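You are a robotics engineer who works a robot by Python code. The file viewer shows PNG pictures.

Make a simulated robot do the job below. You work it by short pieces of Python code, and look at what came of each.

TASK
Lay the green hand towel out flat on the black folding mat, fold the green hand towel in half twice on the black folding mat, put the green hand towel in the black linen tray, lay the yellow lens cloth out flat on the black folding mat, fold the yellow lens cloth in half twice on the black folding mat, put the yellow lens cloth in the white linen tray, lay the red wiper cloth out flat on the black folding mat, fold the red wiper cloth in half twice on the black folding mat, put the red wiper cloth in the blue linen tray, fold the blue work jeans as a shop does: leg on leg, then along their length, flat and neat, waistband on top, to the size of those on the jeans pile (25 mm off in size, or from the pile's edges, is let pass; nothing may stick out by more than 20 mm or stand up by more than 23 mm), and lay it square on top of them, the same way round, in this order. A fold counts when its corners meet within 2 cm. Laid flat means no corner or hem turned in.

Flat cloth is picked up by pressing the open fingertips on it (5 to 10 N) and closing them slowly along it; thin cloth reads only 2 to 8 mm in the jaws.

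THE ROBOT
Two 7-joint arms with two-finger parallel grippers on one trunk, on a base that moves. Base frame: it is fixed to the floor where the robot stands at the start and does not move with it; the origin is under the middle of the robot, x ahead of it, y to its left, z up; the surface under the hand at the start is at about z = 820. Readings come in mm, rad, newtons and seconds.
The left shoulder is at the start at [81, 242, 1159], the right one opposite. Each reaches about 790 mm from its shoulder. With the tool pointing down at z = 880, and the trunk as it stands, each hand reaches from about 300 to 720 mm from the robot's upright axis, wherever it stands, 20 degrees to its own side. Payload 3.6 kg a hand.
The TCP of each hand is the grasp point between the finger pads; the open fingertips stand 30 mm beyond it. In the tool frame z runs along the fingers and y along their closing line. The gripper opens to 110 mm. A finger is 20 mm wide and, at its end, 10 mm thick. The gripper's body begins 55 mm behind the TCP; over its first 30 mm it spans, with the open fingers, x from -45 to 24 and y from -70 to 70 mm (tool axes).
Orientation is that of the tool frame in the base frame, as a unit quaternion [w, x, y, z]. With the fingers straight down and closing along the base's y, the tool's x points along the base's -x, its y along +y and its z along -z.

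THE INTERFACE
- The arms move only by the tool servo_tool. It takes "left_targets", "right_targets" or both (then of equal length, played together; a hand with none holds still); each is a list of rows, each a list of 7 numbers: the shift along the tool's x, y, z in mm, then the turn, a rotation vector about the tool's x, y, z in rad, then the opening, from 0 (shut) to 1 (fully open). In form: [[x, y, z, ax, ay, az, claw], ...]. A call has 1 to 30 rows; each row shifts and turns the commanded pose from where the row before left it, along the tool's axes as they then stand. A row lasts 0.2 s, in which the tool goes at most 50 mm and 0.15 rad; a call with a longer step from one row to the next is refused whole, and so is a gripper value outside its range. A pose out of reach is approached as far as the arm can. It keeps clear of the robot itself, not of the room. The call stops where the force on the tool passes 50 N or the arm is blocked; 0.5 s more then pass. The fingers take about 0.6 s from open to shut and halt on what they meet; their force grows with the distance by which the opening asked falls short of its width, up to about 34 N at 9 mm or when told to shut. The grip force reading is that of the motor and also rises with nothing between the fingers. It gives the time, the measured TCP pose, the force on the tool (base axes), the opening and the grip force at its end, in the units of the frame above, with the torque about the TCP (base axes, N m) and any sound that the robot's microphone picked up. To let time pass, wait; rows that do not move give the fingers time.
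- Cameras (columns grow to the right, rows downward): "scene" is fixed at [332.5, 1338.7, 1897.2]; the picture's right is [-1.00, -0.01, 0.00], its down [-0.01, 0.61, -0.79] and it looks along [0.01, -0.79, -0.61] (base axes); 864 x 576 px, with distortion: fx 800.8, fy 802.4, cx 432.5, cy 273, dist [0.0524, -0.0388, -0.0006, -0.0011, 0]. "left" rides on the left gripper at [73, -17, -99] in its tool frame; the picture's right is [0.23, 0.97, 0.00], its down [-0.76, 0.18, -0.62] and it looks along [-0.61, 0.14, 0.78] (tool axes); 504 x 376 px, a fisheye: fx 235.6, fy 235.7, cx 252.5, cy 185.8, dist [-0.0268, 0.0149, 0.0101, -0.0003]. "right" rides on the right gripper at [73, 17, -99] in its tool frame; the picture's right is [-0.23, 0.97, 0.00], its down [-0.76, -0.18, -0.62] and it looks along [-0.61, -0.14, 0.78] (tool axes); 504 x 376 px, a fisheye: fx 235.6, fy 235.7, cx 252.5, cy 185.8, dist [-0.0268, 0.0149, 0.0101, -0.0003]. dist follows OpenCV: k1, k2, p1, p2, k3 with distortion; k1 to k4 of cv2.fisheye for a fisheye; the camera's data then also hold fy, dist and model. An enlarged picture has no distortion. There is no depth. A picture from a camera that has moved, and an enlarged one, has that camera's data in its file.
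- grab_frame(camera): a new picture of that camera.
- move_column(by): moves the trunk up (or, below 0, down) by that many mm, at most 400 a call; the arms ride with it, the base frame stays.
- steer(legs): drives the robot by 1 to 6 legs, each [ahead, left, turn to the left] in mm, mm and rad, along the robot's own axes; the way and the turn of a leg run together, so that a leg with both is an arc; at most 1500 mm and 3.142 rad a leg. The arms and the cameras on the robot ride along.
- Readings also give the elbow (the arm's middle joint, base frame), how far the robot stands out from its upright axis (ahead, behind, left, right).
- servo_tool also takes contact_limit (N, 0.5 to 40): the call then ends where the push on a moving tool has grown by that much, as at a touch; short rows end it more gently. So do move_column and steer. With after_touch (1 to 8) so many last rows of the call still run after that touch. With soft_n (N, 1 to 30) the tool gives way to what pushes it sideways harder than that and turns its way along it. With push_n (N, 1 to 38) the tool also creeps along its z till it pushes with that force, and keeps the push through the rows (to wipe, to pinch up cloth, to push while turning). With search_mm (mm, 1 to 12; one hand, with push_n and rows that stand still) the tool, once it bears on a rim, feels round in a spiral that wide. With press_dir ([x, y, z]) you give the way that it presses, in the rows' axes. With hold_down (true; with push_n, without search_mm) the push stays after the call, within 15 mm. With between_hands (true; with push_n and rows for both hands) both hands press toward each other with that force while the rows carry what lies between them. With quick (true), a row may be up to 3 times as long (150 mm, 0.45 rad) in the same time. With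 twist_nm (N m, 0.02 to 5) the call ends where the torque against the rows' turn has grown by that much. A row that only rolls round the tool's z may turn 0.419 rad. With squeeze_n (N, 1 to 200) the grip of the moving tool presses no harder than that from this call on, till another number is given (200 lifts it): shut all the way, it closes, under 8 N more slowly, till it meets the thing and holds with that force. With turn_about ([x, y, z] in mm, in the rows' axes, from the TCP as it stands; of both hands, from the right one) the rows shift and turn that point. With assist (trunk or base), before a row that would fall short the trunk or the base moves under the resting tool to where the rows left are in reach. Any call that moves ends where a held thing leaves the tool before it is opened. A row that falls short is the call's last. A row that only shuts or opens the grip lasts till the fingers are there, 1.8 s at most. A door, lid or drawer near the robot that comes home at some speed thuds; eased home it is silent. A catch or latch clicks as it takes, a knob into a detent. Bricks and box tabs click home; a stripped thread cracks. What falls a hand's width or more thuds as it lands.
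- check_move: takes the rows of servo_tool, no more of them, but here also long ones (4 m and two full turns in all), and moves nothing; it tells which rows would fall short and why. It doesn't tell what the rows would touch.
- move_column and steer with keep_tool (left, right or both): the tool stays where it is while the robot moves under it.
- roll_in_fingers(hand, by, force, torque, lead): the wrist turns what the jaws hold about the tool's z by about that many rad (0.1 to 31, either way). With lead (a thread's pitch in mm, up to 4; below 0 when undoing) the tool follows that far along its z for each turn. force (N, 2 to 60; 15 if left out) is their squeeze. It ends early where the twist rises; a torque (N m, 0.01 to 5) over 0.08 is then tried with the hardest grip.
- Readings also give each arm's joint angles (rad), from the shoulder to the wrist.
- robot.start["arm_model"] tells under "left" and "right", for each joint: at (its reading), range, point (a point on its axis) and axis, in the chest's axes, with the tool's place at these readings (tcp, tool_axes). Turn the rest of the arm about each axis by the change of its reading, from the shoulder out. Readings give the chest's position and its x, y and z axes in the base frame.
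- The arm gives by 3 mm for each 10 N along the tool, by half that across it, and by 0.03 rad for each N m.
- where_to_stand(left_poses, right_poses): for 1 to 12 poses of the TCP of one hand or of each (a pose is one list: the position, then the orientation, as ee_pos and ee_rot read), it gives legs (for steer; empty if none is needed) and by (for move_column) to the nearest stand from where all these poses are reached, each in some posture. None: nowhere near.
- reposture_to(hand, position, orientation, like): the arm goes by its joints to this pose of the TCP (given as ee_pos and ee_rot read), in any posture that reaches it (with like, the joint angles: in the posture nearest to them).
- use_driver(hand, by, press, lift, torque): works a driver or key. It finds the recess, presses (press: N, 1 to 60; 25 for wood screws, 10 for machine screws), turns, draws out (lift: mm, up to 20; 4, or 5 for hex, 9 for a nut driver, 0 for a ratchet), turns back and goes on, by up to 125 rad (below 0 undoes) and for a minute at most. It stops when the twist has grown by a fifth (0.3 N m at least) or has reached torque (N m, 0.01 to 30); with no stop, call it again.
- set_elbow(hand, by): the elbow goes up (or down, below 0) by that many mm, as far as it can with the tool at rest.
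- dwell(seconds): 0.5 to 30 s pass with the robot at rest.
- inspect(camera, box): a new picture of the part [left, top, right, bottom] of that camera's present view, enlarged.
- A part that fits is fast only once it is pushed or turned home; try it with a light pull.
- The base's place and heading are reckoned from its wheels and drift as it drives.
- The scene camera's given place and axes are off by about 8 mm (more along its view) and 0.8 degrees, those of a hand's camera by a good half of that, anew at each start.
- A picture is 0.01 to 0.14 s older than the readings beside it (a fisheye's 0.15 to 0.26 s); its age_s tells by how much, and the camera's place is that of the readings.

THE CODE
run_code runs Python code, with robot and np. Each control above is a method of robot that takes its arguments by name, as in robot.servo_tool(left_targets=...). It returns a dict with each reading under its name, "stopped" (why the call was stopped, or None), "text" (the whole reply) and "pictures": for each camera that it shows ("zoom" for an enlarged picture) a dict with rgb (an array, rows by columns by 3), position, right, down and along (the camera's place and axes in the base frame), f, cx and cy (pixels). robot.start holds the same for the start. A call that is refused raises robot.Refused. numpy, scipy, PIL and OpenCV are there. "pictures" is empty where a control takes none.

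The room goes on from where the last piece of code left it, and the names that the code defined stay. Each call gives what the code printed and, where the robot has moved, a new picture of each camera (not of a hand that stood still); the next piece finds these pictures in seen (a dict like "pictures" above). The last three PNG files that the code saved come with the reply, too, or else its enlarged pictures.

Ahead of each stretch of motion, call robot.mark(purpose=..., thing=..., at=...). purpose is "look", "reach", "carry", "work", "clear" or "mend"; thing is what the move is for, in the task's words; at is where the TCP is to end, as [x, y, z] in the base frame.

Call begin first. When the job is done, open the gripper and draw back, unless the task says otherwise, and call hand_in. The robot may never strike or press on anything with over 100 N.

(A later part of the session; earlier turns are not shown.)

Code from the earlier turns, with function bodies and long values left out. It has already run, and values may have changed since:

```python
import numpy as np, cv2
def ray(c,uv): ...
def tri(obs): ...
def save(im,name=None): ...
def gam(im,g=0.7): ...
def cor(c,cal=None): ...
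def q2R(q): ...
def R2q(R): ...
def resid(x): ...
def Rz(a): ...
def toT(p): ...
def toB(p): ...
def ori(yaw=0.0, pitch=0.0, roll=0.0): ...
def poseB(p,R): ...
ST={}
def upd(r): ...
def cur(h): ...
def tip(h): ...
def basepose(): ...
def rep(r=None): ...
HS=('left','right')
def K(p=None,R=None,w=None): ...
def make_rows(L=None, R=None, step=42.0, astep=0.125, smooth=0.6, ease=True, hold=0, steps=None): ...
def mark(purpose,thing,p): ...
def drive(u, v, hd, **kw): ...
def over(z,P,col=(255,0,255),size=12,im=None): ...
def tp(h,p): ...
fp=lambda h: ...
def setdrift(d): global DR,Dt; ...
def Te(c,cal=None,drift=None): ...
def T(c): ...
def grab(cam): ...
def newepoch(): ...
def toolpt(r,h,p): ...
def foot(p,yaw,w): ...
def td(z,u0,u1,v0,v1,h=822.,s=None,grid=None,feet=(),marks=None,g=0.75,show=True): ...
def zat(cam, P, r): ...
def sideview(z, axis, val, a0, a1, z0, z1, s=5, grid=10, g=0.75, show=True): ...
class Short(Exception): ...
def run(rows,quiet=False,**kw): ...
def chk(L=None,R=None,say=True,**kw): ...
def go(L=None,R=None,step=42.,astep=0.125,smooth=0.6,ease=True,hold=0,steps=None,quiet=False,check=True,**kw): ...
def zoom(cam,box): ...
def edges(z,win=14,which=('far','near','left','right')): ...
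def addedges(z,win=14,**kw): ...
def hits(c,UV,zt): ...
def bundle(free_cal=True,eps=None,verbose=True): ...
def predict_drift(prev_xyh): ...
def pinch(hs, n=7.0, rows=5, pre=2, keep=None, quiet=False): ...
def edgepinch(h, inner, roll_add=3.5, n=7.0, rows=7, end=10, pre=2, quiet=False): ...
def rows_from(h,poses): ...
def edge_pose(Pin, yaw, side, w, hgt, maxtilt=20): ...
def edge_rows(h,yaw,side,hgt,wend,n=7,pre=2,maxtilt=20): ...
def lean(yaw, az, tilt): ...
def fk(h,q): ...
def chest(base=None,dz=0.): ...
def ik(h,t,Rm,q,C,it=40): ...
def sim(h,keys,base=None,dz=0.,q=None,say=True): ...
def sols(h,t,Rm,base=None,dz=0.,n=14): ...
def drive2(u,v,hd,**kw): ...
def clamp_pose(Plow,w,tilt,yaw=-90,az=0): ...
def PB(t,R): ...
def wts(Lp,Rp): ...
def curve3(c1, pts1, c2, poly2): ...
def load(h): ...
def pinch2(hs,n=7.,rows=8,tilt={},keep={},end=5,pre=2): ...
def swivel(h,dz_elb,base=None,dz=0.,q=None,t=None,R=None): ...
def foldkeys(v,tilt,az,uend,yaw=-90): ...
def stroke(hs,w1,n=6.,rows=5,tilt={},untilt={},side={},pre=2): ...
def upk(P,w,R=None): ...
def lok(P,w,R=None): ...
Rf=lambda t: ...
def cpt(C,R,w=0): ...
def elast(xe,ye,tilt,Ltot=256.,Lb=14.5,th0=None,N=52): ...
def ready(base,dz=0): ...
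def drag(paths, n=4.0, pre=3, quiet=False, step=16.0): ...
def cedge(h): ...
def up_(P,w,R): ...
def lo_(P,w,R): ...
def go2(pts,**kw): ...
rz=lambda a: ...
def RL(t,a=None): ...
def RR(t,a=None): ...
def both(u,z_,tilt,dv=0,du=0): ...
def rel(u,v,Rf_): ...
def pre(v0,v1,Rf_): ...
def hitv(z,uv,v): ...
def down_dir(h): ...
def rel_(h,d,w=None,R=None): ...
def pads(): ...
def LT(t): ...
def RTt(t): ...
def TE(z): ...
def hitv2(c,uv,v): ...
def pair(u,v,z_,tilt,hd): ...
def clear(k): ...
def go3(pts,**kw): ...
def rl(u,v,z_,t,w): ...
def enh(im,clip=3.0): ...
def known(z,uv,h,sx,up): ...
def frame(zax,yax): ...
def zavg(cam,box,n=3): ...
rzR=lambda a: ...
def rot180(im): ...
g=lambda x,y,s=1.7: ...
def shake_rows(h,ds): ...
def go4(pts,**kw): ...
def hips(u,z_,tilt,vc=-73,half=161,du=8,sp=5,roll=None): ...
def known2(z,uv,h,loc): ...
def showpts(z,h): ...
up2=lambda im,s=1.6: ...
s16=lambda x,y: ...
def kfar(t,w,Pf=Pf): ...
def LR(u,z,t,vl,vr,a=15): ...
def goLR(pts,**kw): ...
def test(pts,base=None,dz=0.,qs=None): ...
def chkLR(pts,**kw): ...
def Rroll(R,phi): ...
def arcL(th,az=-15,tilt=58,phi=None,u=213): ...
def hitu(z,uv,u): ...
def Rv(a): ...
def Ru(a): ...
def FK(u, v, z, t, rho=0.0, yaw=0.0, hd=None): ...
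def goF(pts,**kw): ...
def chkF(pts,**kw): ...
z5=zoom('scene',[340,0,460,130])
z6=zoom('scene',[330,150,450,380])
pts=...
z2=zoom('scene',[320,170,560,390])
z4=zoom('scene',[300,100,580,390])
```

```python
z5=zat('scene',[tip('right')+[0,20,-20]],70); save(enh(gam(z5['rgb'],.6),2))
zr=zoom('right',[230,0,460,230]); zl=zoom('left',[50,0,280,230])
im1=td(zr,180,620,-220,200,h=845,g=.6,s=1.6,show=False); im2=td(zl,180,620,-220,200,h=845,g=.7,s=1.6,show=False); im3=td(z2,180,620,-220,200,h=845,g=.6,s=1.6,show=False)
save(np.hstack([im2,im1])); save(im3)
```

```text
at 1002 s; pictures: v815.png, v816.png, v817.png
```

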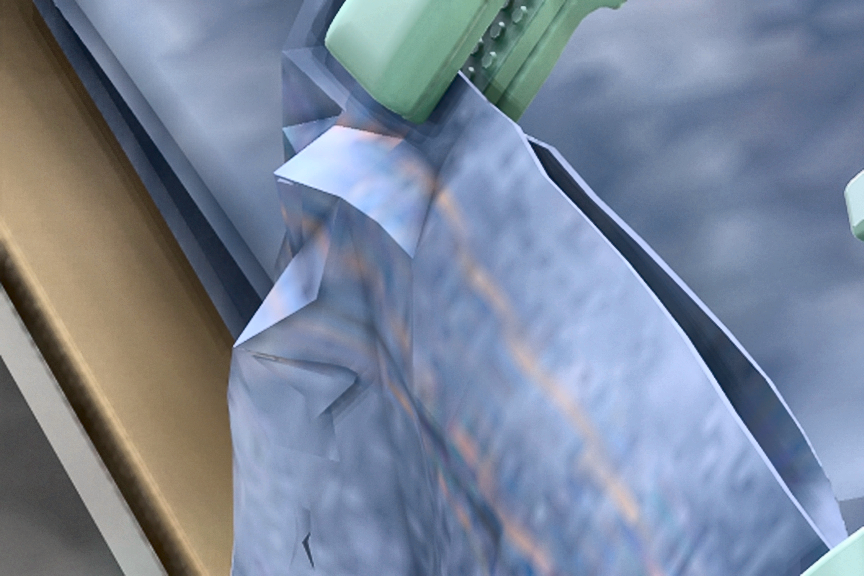

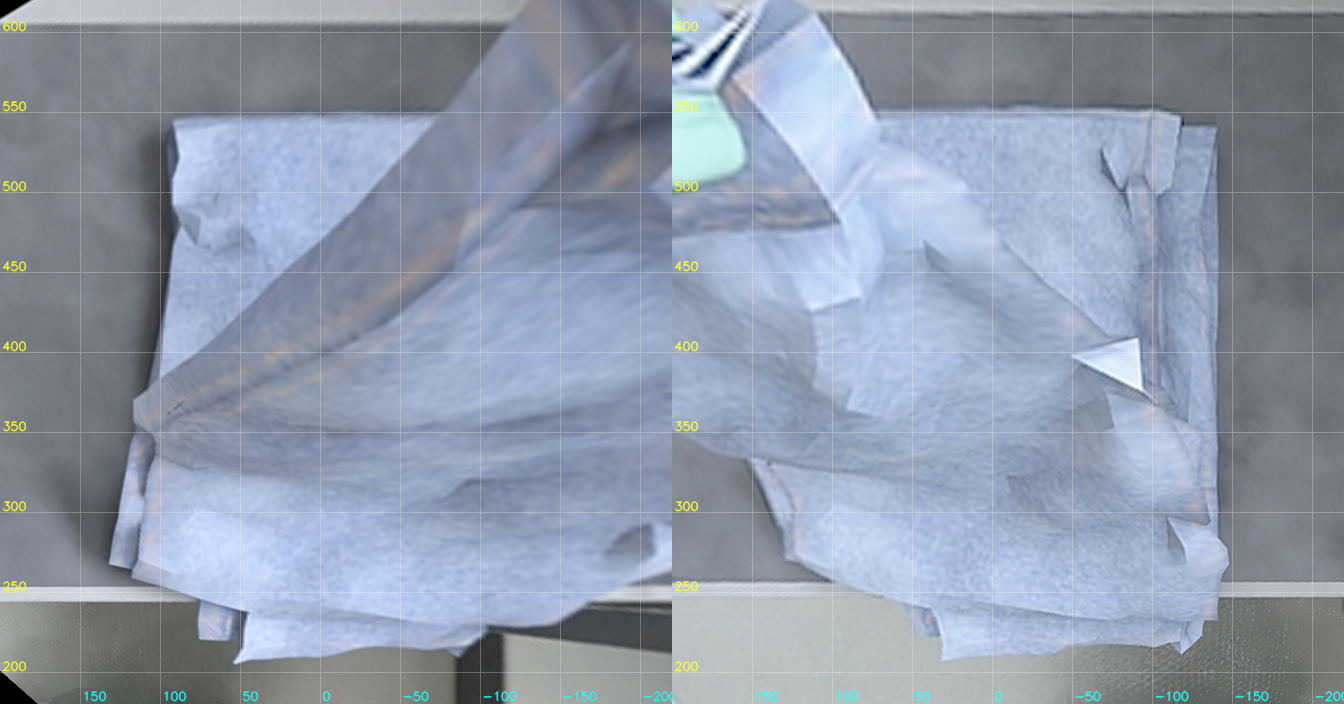

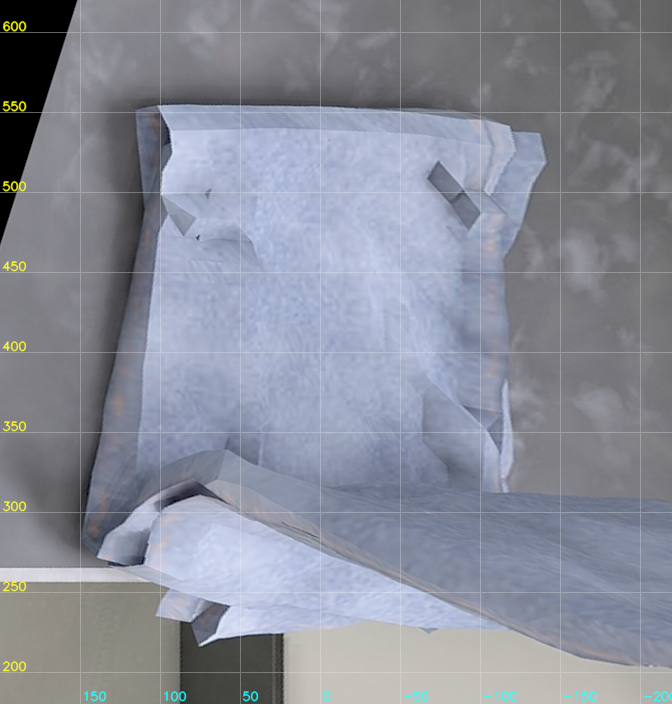

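```python
mark('mend','blue work jeans',(390,112,1460))
goF([(325,33,1260,40,9.5),(340,33,1390,50,9.3),(410,32,1500,60,9.2),(425,32,1548,62,9.2),(385,32,1478,56,9.2)],steps=[30,30,26,16,18],smooth=0.5,hold=3)
z2=zoom('scene',[320,200,540,390]); save(enh(gam(z2['rgb'],.6),2))
td(z2,180,620,-220,180,h=835,g=.6)
```

```text
L tip [ 387.5  112.2 1464.7] z-ax [ 0.81 -0.26 -0.52] yaw -87 w 7.7 F [ 0.1 -0.9 -1.3] grip 17.3 elb [  32.  387. 1502.]
R tip [ 384.9  -47.6 1490.8] z-ax [ 0.81  0.09 -0.57] yaw 113 w 5.3 F [ 0.7  1.2 -3.3] grip 33.9 elb [ 138. -344. 1556.]
t 1007.5 base [-178.931  -66.539   -0.01 ]
at 1008 s; pictures: scene, right, left, v818.png, v819.png
```

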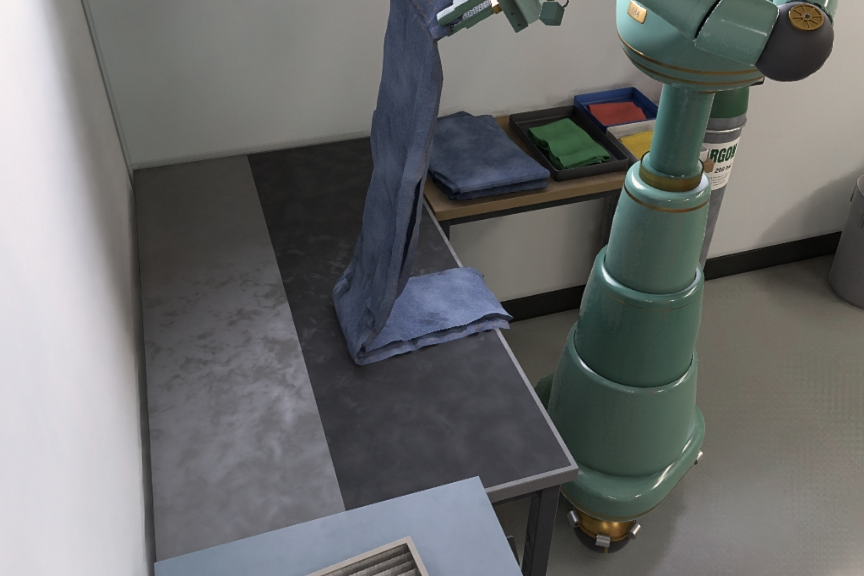

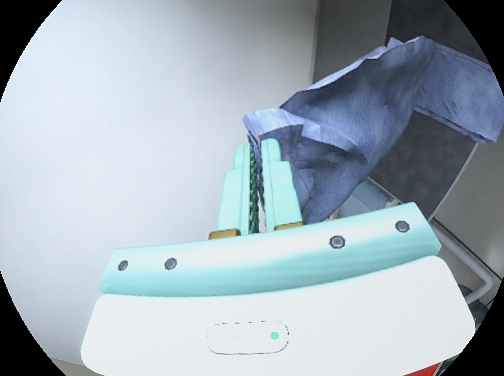

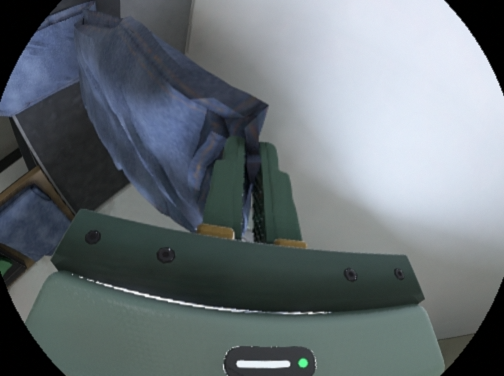

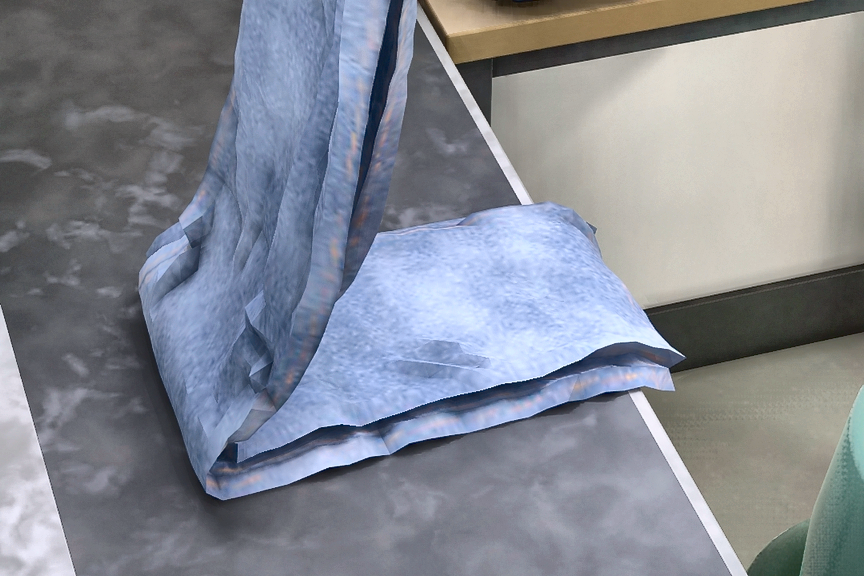

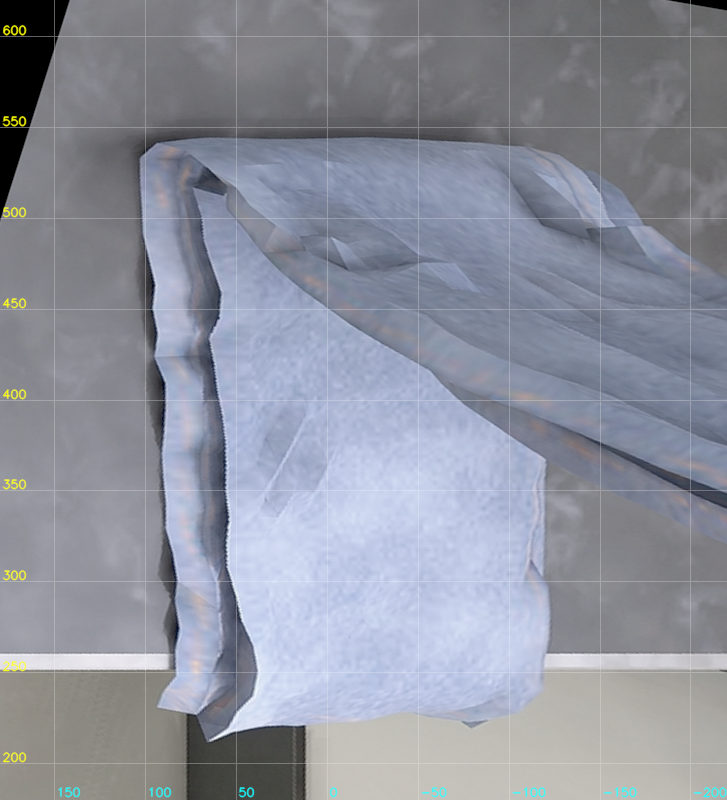

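```python
mark('work','blue work jeans',(215,110,1280))
goF([(385,32,1506,56,9.2),(365,32,1455,53,9.2),(290,31,1372,44,9.2),(215,30,1294,34,9.2)],steps=[16,20,22,22],smooth=0.4,hold=3)
z2=zoom('scene',[320,170,560,390]); save(enh(gam(z2['rgb'],.6),2))
z4=zoom('scene',[300,100,580,390]); im=sideview(z4,'v',120,160,600,800,1220,s=2,grid=20,g=.55)
zr=zoom('right',[200,0,460,230]); zl=zoom('left',[50,0,310,230])
im1=td(zr,160,600,-220,200,h=845,g=.6,s=1.6,show=False); im2=td(zl,160,600,-220,200,h=845,g=.7,s=1.6,show=False)
save(np.hstack([im2,im1]))
```

```text
L tip [ 213.9  109.3 1280.2] z-ax [ 0.54 -0.31 -0.78] yaw -91 w 7.3 F [-0.3 -0.1 -0.8] grip 17.5 elb [ -57.  422. 1475.]
R tip [ 217.2  -48.2 1305.1] z-ax [ 0.57  0.05 -0.82] yaw 103 w 5.2 F [-0.9 -0.  -2.2] grip 33.6 elb [  86. -347. 1451.]
t 1012.4 base [-178.931  -66.539   -0.01 ]
at 1013 s; pictures: scene, right, left, v820.png, v821.png, v822.png
```

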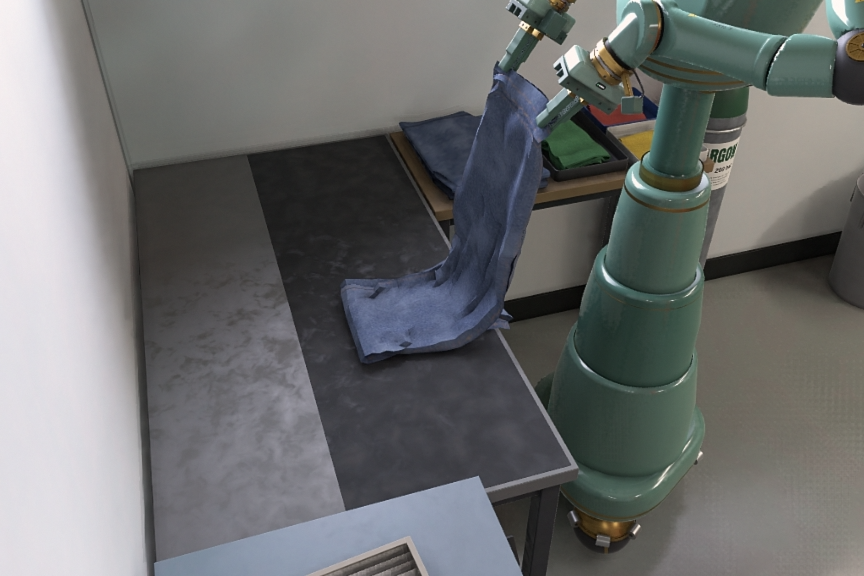

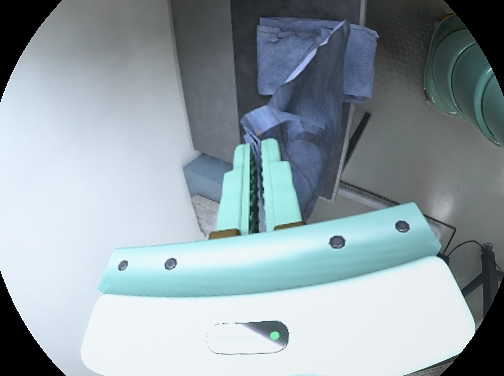

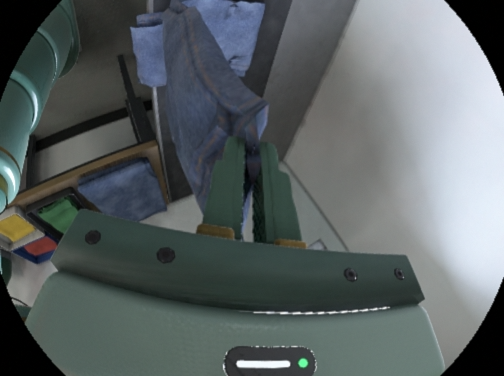

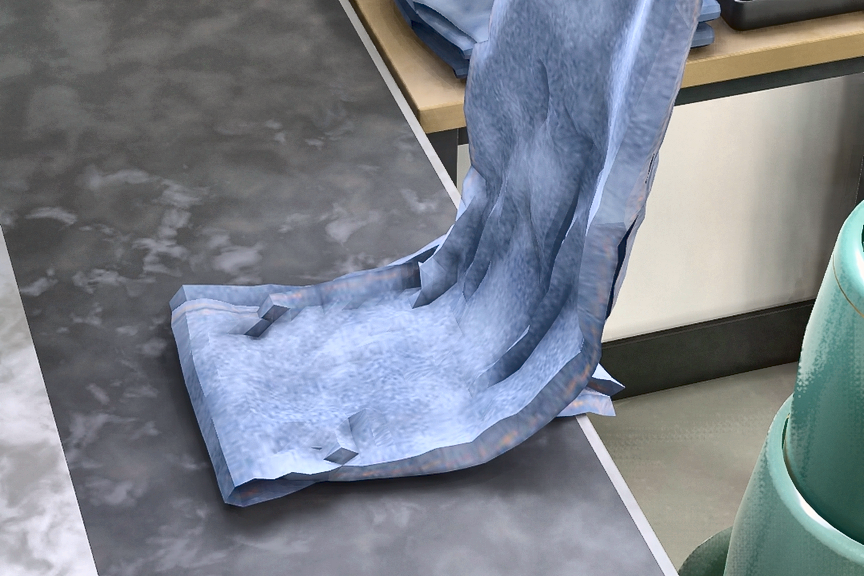

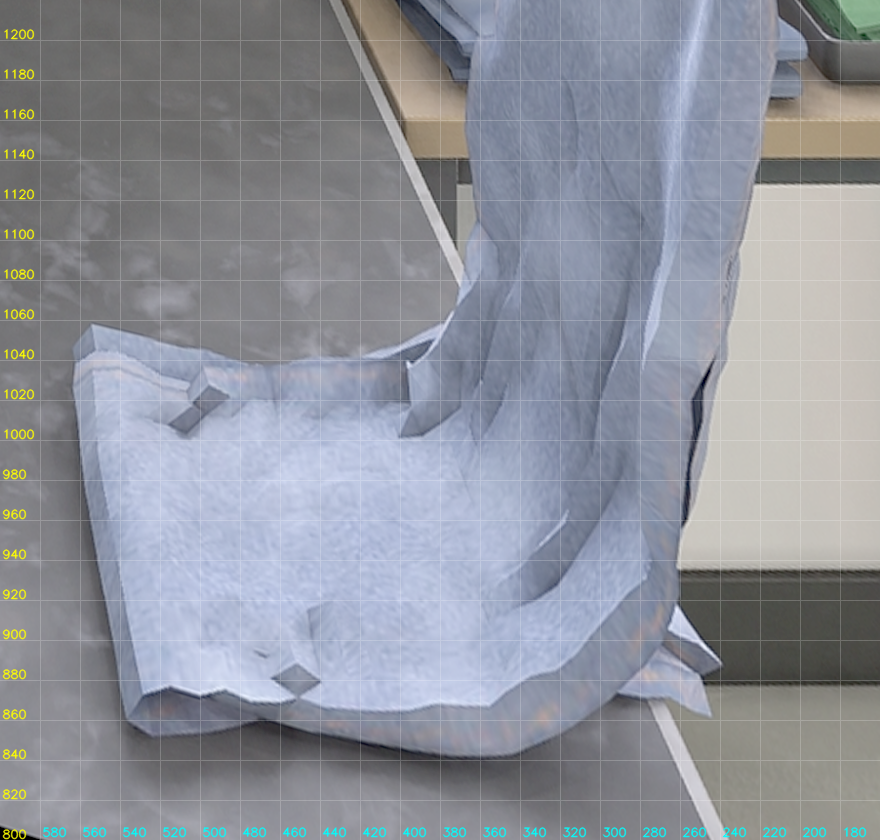

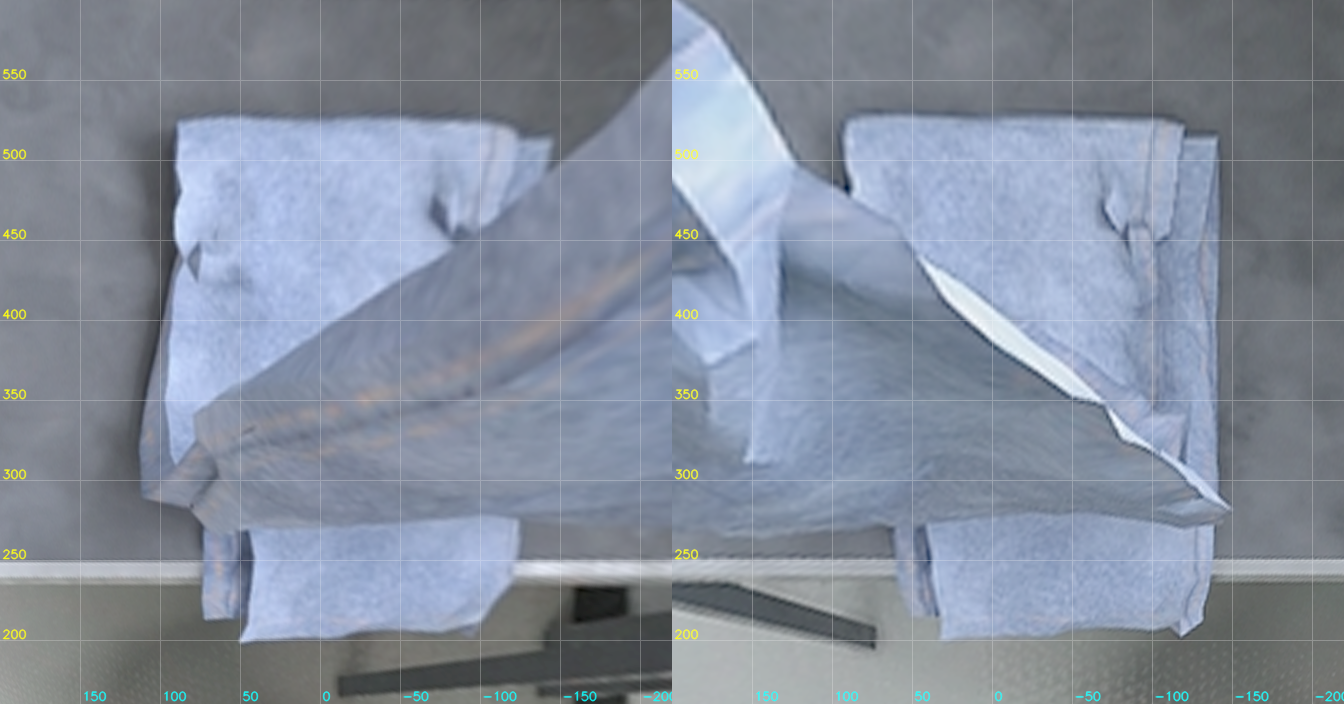

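```python
mark('work','blue work jeans',(335,110,1145))
goF([(196,30,1262,31,9.2),(194,30,1243,30,9.2),(228,30,1228,32,9.2),(280,30,1203,34,9.2),(335,30,1157,34,9.2)],step=18,smooth=0.4,hold=3)
z2=zoom('scene',[320,170,560,390]); save(enh(gam(z2['rgb'],.6),2))
z4=zoom('scene',[300,100,580,390]); im=sideview(z4,'v',120,160,600,800,1220,s=2,grid=20,g=.55)
zr=zoom('right',[230,0,460,230]); zl=zoom('left',[50,0,280,230])
im1=td(zr,160,600,-220,200,h=845,g=.6,s=1.6,show=False); im2=td(zl,160,600,-220,200,h=845,g=.7,s=1.6,show=False)
save(np.hstack([im2,im1]))
```

```text
L tip [ 335.9  108.7 1144.2] z-ax [ 0.54 -0.31 -0.78] yaw -91 w 7.3 F [ 0.5  0.  -1.4] grip 17.1 elb [  -1.  339. 1431.]
R tip [ 333.6  -50.3 1170.8] z-ax [ 0.55  0.05 -0.83] yaw 103 w 5.2 F [ 0.2 -0.5 -0.7] grip 33.9 elb [  89. -305. 1452.]
t 1017.1 base [-178.931  -66.539   -0.01 ]
at 1018 s; pictures: scene, right, left, v823.png, v824.png, v825.png
```

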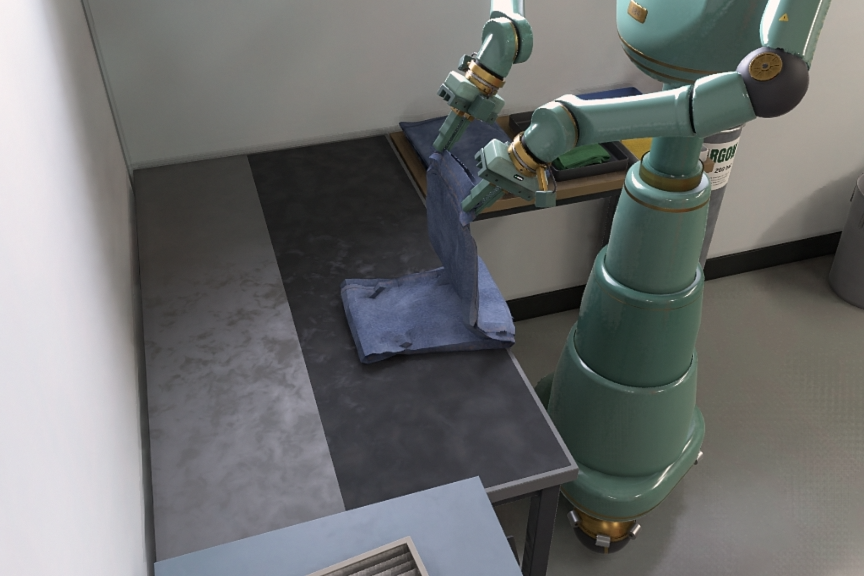

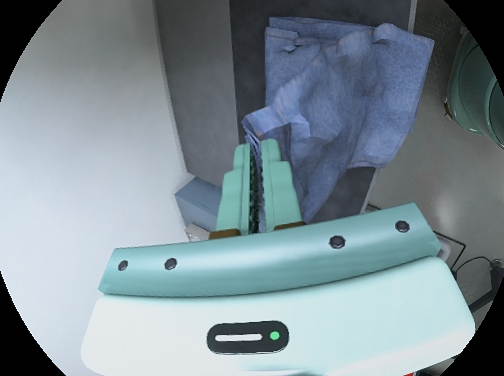

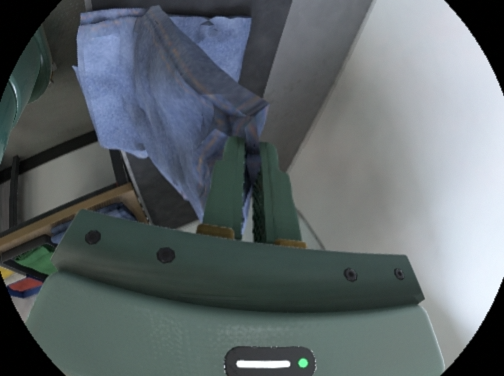

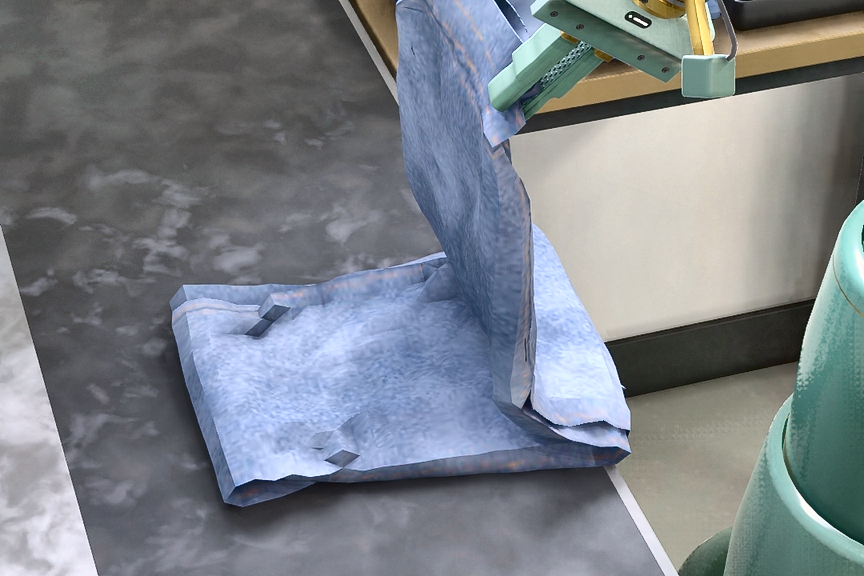

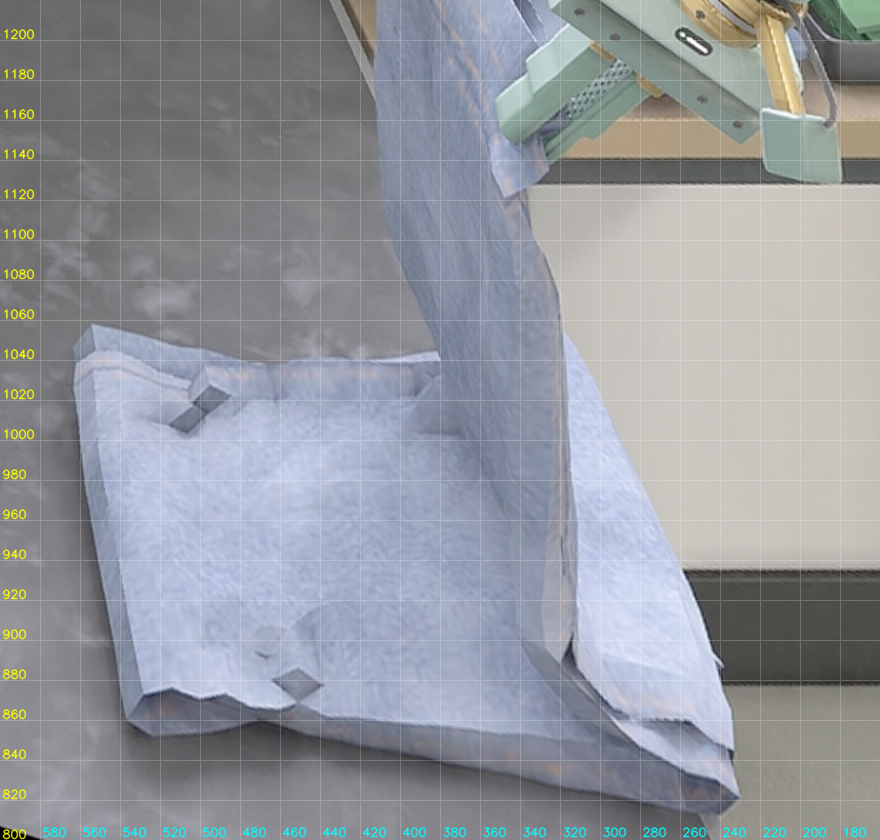

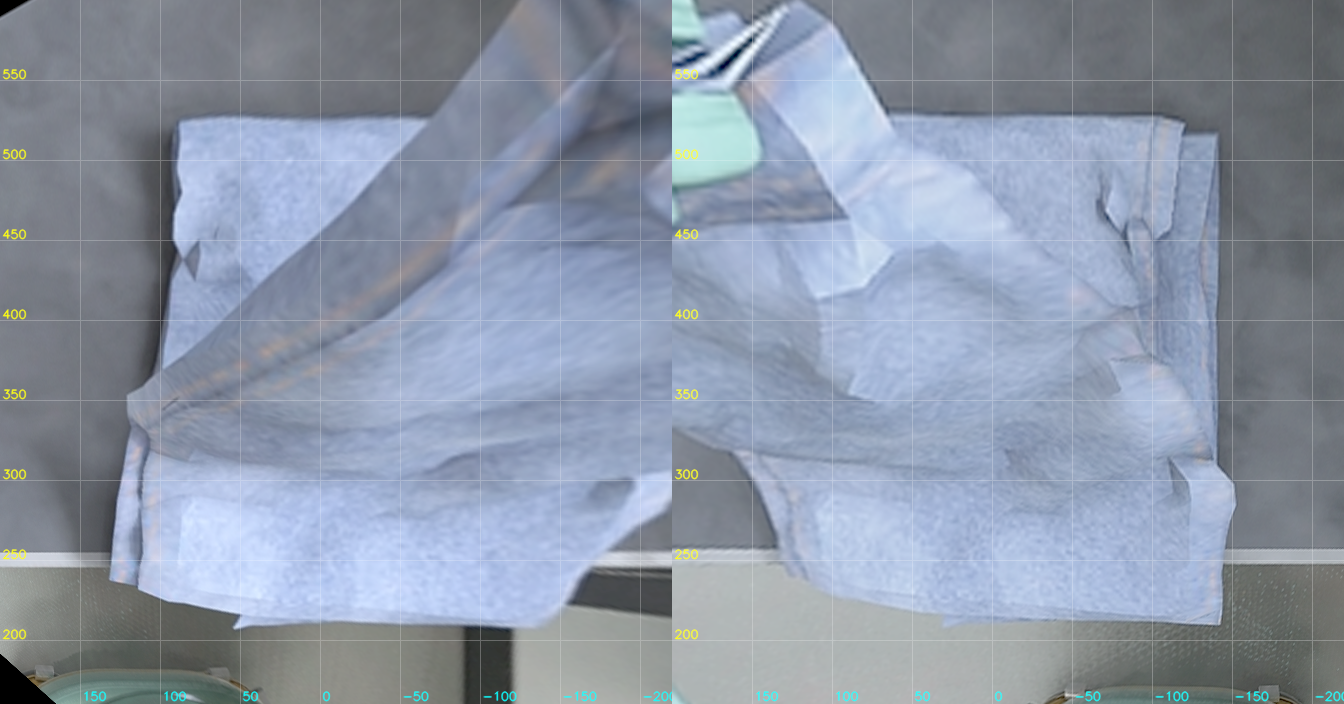

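```python
mark('work','blue work jeans',(465,108,1015))
r=upd(robot.move_column(by=-400,keep_tool='both')); rep(r); print(ST['trunk travel left (down, up)'],chest()[0].round(0))
print([l for l in r['text'].split('\n') if not any(l.startswith(s) for s in ('time_s','left_','right_','trunk travel','robot x','stands out','chest ','at '))])
```

```text
L tip [ 335.7  108.7 1144.4] z-ax [ 0.54 -0.31 -0.78] yaw -91 w 7.3 F [-0.5 -0.7 -0.7] grip 17.0 elb [  87.  408. 1192.]
R tip [ 332.9  -50.4 1171.4] z-ax [ 0.55  0.05 -0.83] yaw 103 w 5.2 F [ 0.1  0.4 -2.1] grip 34.1 elb [ 187. -333. 1254.]
t 1024.3 base [-178.931  -66.539   -0.01 ]
[-355.0, 408.0] [-140.  -69. 1242.]
[]
at 1024 s; pictures: scene
```

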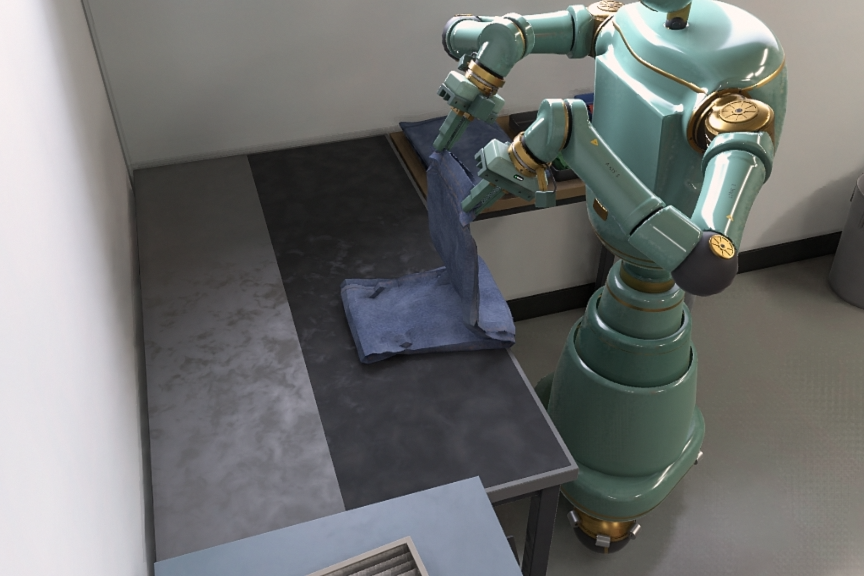

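```python
goF([(400,30,1094,30,9.2),(462,30,1032,26,9.2)],step=22,hold=2)
z2=zoom('scene',[320,170,560,390]); save(enh(gam(z2['rgb'],.6),2))
z4=zoom('scene',[300,100,580,390]); im=sideview(z4,'v',125,180,620,800,1100,s=2,grid=20,g=.55)
fin=[FK(520,30,960,12,7,2),FK(565,30,895,-5,3,6),FK(580,30,866,-15,0,9)]
for i,h in enumerate(HS):
    for dz in (0,-80):
        print(h,dz); sim(h,[k[i] for k in [FK(462,30,1032,26,9.2)]+fin],base=(2,30,0),dz=dz)
```

```text
L tip [ 461.1  109.7 1018.9] z-ax [ 0.43 -0.32 -0.85] yaw -92 w 7.3 F [-0.8  0.4 -1.5] grip 17.5 elb [ 132.  334. 1139.]
R tip [ 462.3  -51.4 1044. ] z-ax [ 0.44  0.04 -0.9 ] yaw 101 w 5.2 F [-0.2  1.  -0.9] grip 34.5 elb [ 181. -276. 1182.]
t 1027.4 base [-178.931  -66.539   -0.01 ]
left 0
[ 462.  109. 1019.] err 0 [ 1.16  0.69 -1.12  2.21  1.48 -1.75  0.21] elbow [ 292.  447. 1126.] wrist [ 369.  180. 1206.]
[517. 110. 950.] err 0 [ 1.15  0.55 -1.14  1.75  1.63 -1.69 -0.08] elbow [ 310.  409. 1111.] wrist [ 472.  174. 1156.]
[557. 110. 891.] err 0 [ 1.21  0.3  -1.17  1.12  1.85 -1.78 -0.29] elbow [ 340.  335. 1114.] wrist [ 572.  163. 1104.]
[567. 110. 866.] err 0 [ 1.28  0.06 -1.17  0.56  1.95 -1.87 -0.46] elbow [ 354.  261. 1130.] wrist [ 618.  158. 1075.]
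left -80
[ 462.  109. 1019.] err 0 [ 1.46  0.69 -1.1   2.29  1.78 -1.9   0.4 ] elbow [ 335.  449. 1104.] wrist [ 369.  180. 1206.]
[517. 110. 950.] err 0 [ 1.37  0.59 -1.12  1.89  1.84 -1.85  0.12] elbow [ 344.  420. 1074.] wrist [ 472.  174. 1156.]
[557. 110. 891.] err 0 [ 1.38  0.4  -1.18  1.36  2.03 -1.94 -0.04] elbow [ 368.  365. 1068.] wrist [ 572.  163. 1104.]
[567. 110. 866.] err 0 [ 1.41  0.26 -1.21  1.02  2.16 -2.04 -0.1 ] elbow [ 380.  322. 1072.] wrist [ 618.  158. 1074.]
right 0
[ 462.  -49. 1045.] err 0 [ 1.36  0.48 -1.24  2.13  1.78 -2.27  0.52] elbow [ 338. -334. 1161.] wrist [ 366.  -58. 1242.]
[523. -50. 970.] err 0 [ 1.19  0.38 -1.1   1.67  1.69 -2.11  0.07] elbow [ 331. -305. 1113.] wrist [ 477.  -65. 1184.]
[573. -50. 899.] err 0 [ 1.21  0.12 -1.01  0.91  1.73 -2.01 -0.46] elbow [ 347. -228. 1115.] wrist [ 593.  -77. 1117.]
[593. -50. 866.] err 31 [ 1.29 -0.05 -0.98  0.41  1.73 -1.95 -0.79] elbow [ 354. -174. 1139.] wrist [ 624.  -87. 1083.]
right -80
[ 462.  -49. 1045.] err 0 [ 1.68  0.48 -1.22  2.17  2.12 -2.36  0.69] elbow [ 373. -333. 1154.] wrist [ 366.  -58. 1242.]
[523. -50. 970.] err 0 [ 1.41  0.4  -1.08  1.79  2.   -2.32  0.32] elbow [ 369. -312. 1078.] wrist [ 477.  -65. 1184.]
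[573. -50. 899.] err 0 [ 1.33  0.21 -0.97  1.19  1.99 -2.31 -0.11] elbow [ 375. -255. 1053.] wrist [ 593.  -77. 1117.]
[593. -50. 866.] err 0 [ 1.41 -0.01 -0.9   0.6   1.92 -2.28 -0.48] elbow [ 384. -190. 1078.] wrist [ 652.  -81. 1075.]
at 1028 s; pictures: scene, right, left, v826.png, v827.png
```

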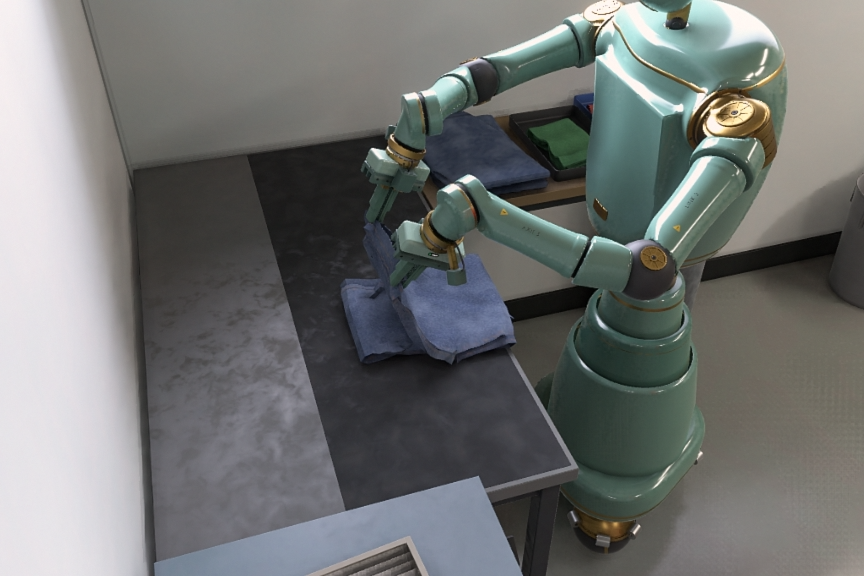

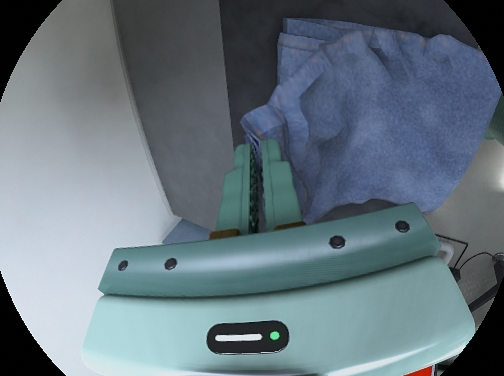

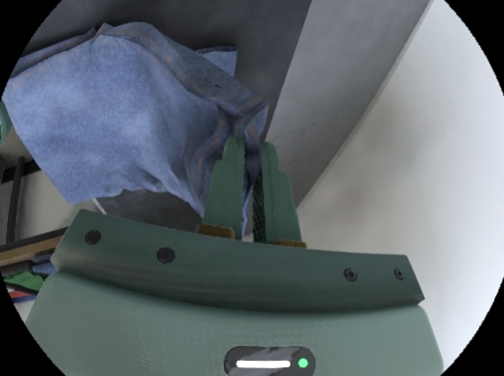

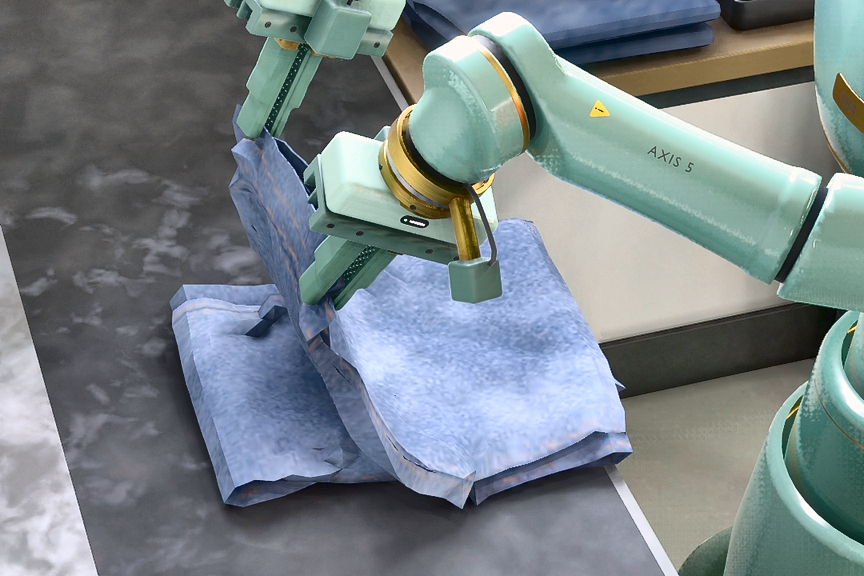

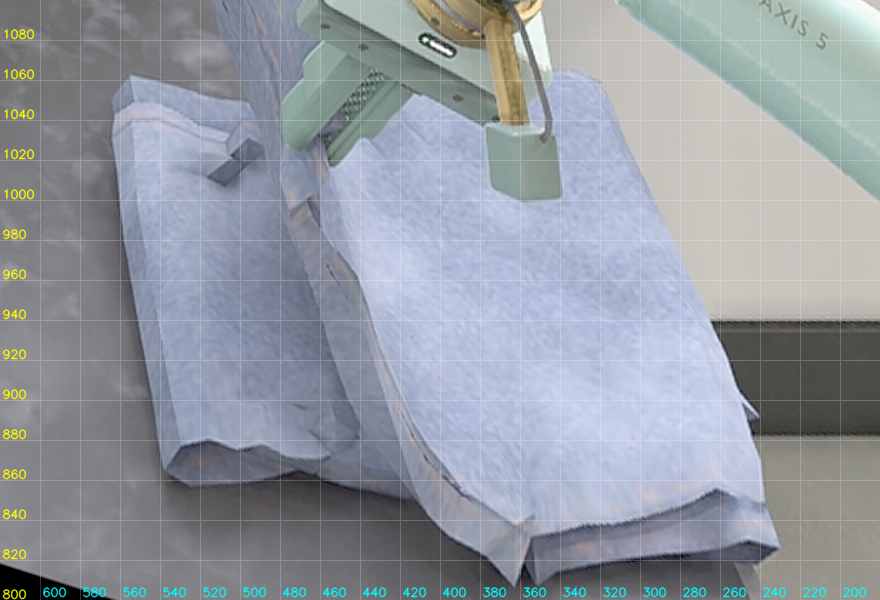

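```python
zl=zoom('left',[0,0,270,230]); save(enh(gam(zl['rgb'],.8),2))
zr=zoom('right',[240,0,504,230])
im1=td(zr,160,600,-220,200,h=855,g=.6,s=1.6,show=False); im2=td(zl,160,600,-220,200,h=845,g=.7,s=1.6,show=False)
save(np.hstack([im2,im1]))
td(z2,160,600,-220,200,h=838,g=.6,s=1.8)
```

```text
at 1028 s; pictures: v828.png, v829.png, v830.png
```

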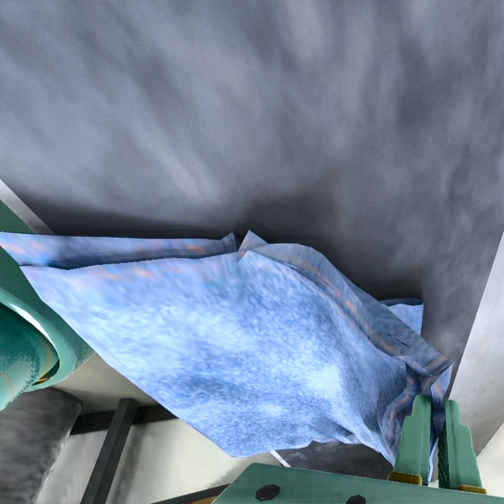

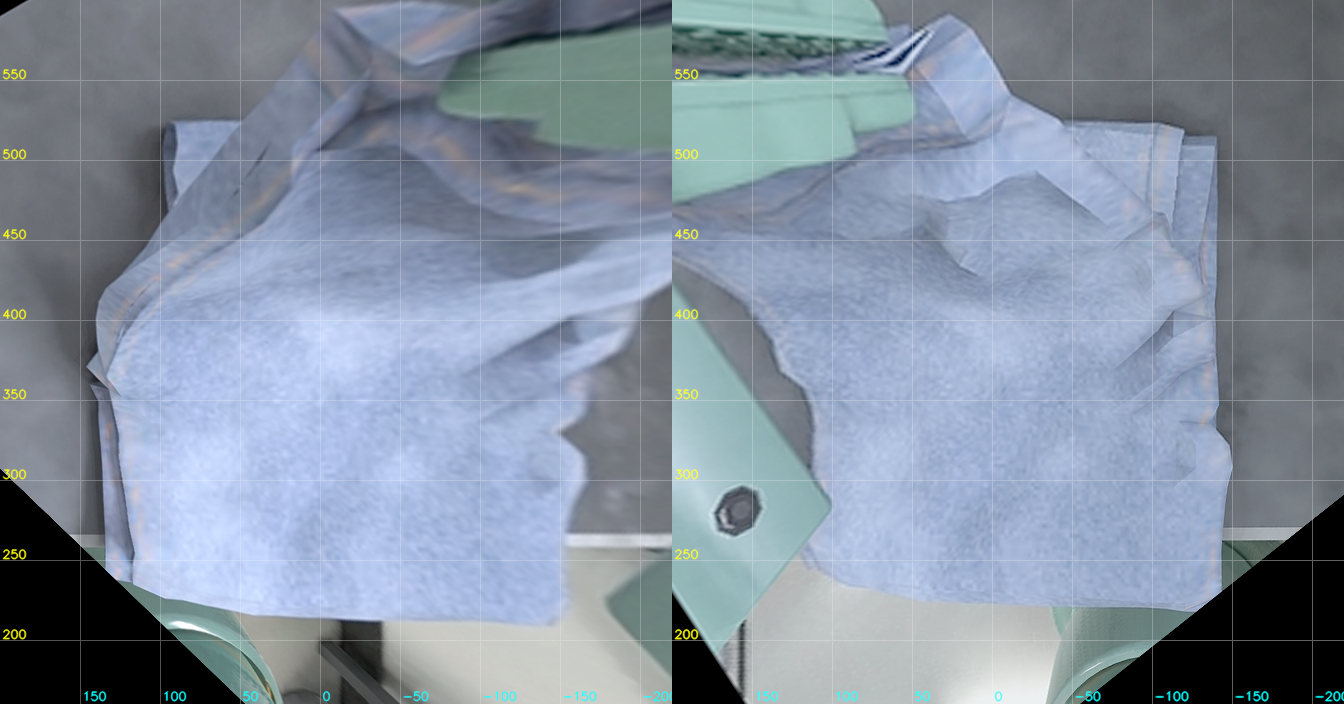

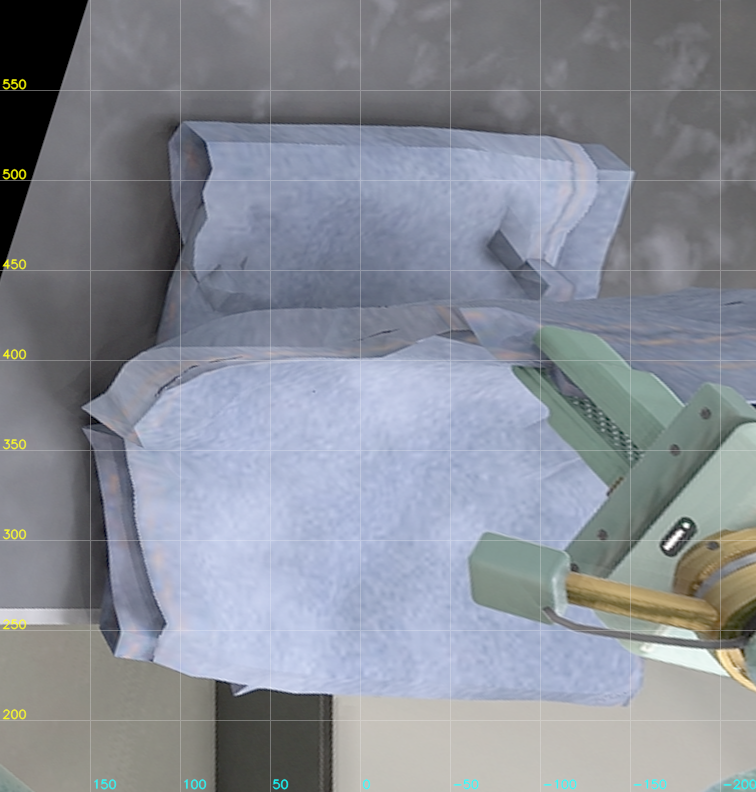

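```python
up=[(390,30,1104,30,9.2),(315,30,1200,32,9.2),(320,31,1390,50,9.2),(450,31,1530,70,9.2),(498,31,1588,78,9.2)]
dn=[(516,31,1566,78,9.2),(514,31,1541,76,9.2),(482,31,1510,72,9.2),(410,31,1440,62,9.2)]
dn2=[(290,30,1318,42,9.2),(210,30,1238,24,9.2),(160,30,1186,14,9.2)]
chkF(up+dn,step=30); chkF(up[:3]+dn2,step=30)
```

```text
31 rows; right hand would fall short: row 19, 20 (row 19: the arm is stretched; short by 9.0 mm and 0.017 rad; another posture of the arm reaches the last pose; with assist the robot looks for a place from which the rows are in reach)
24 rows; every row is in reach
at 1028 s; pictures: scene
```

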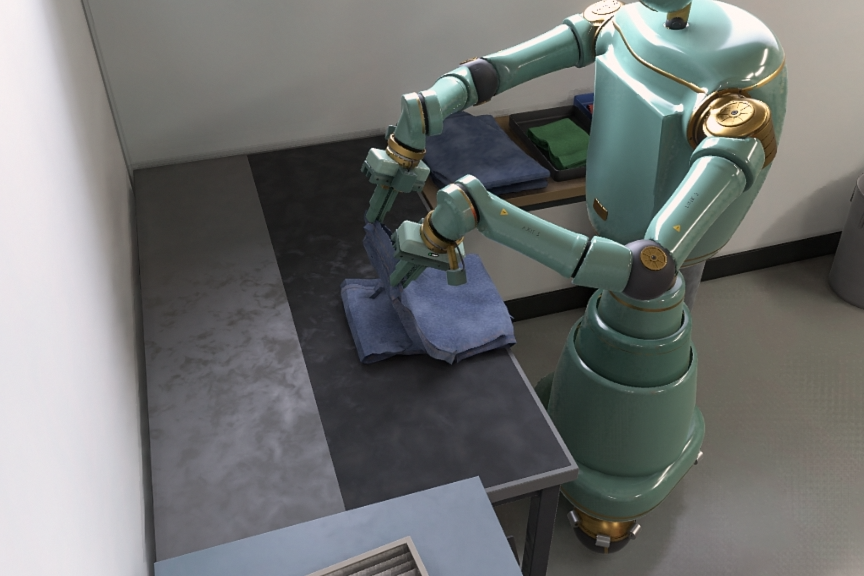

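```python
up=[(390,30,1104,30,9.2),(315,30,1200,32,9.2),(320,31,1390,54,9.2),(450,31,1530,80,9.2),(495,31,1590,92,9.2)]
dn=[(514,31,1568,92,9.2),(512,31,1543,88,9.2),(481,31,1511,78,9.2),(410,31,1440,62,9.2)]
mark('mend','blue work jeans',(410,110,1427))
goF(up+dn,steps=[32,32,34,32,26,18,16,18,22],smooth=0.4,hold=3)
z2=zoom('scene',[320,200,540,390]); save(enh(gam(z2['rgb'],.6),2))
td(z2,180,620,-220,180,h=835,g=.6)
```

```text
L tip [ 410.3  111.4 1428.9] z-ax [ 0.87 -0.25 -0.43] yaw -85 w 7.4 F [ 0.6  1.1 -0.8] grip 17.1 elb [ 143.  336. 1301.]
R tip [ 411.7  -47.6 1452.5] z-ax [ 0.87  0.1  -0.48] yaw 118 w 5.2 F [-0.7  0.2 -3. ] grip 33.6 elb [ 162. -277. 1361.]
t 1036.1 base [-178.931  -66.539   -0.01 ]
at 1037 s; pictures: scene, right, left, v831.png, v832.png
```

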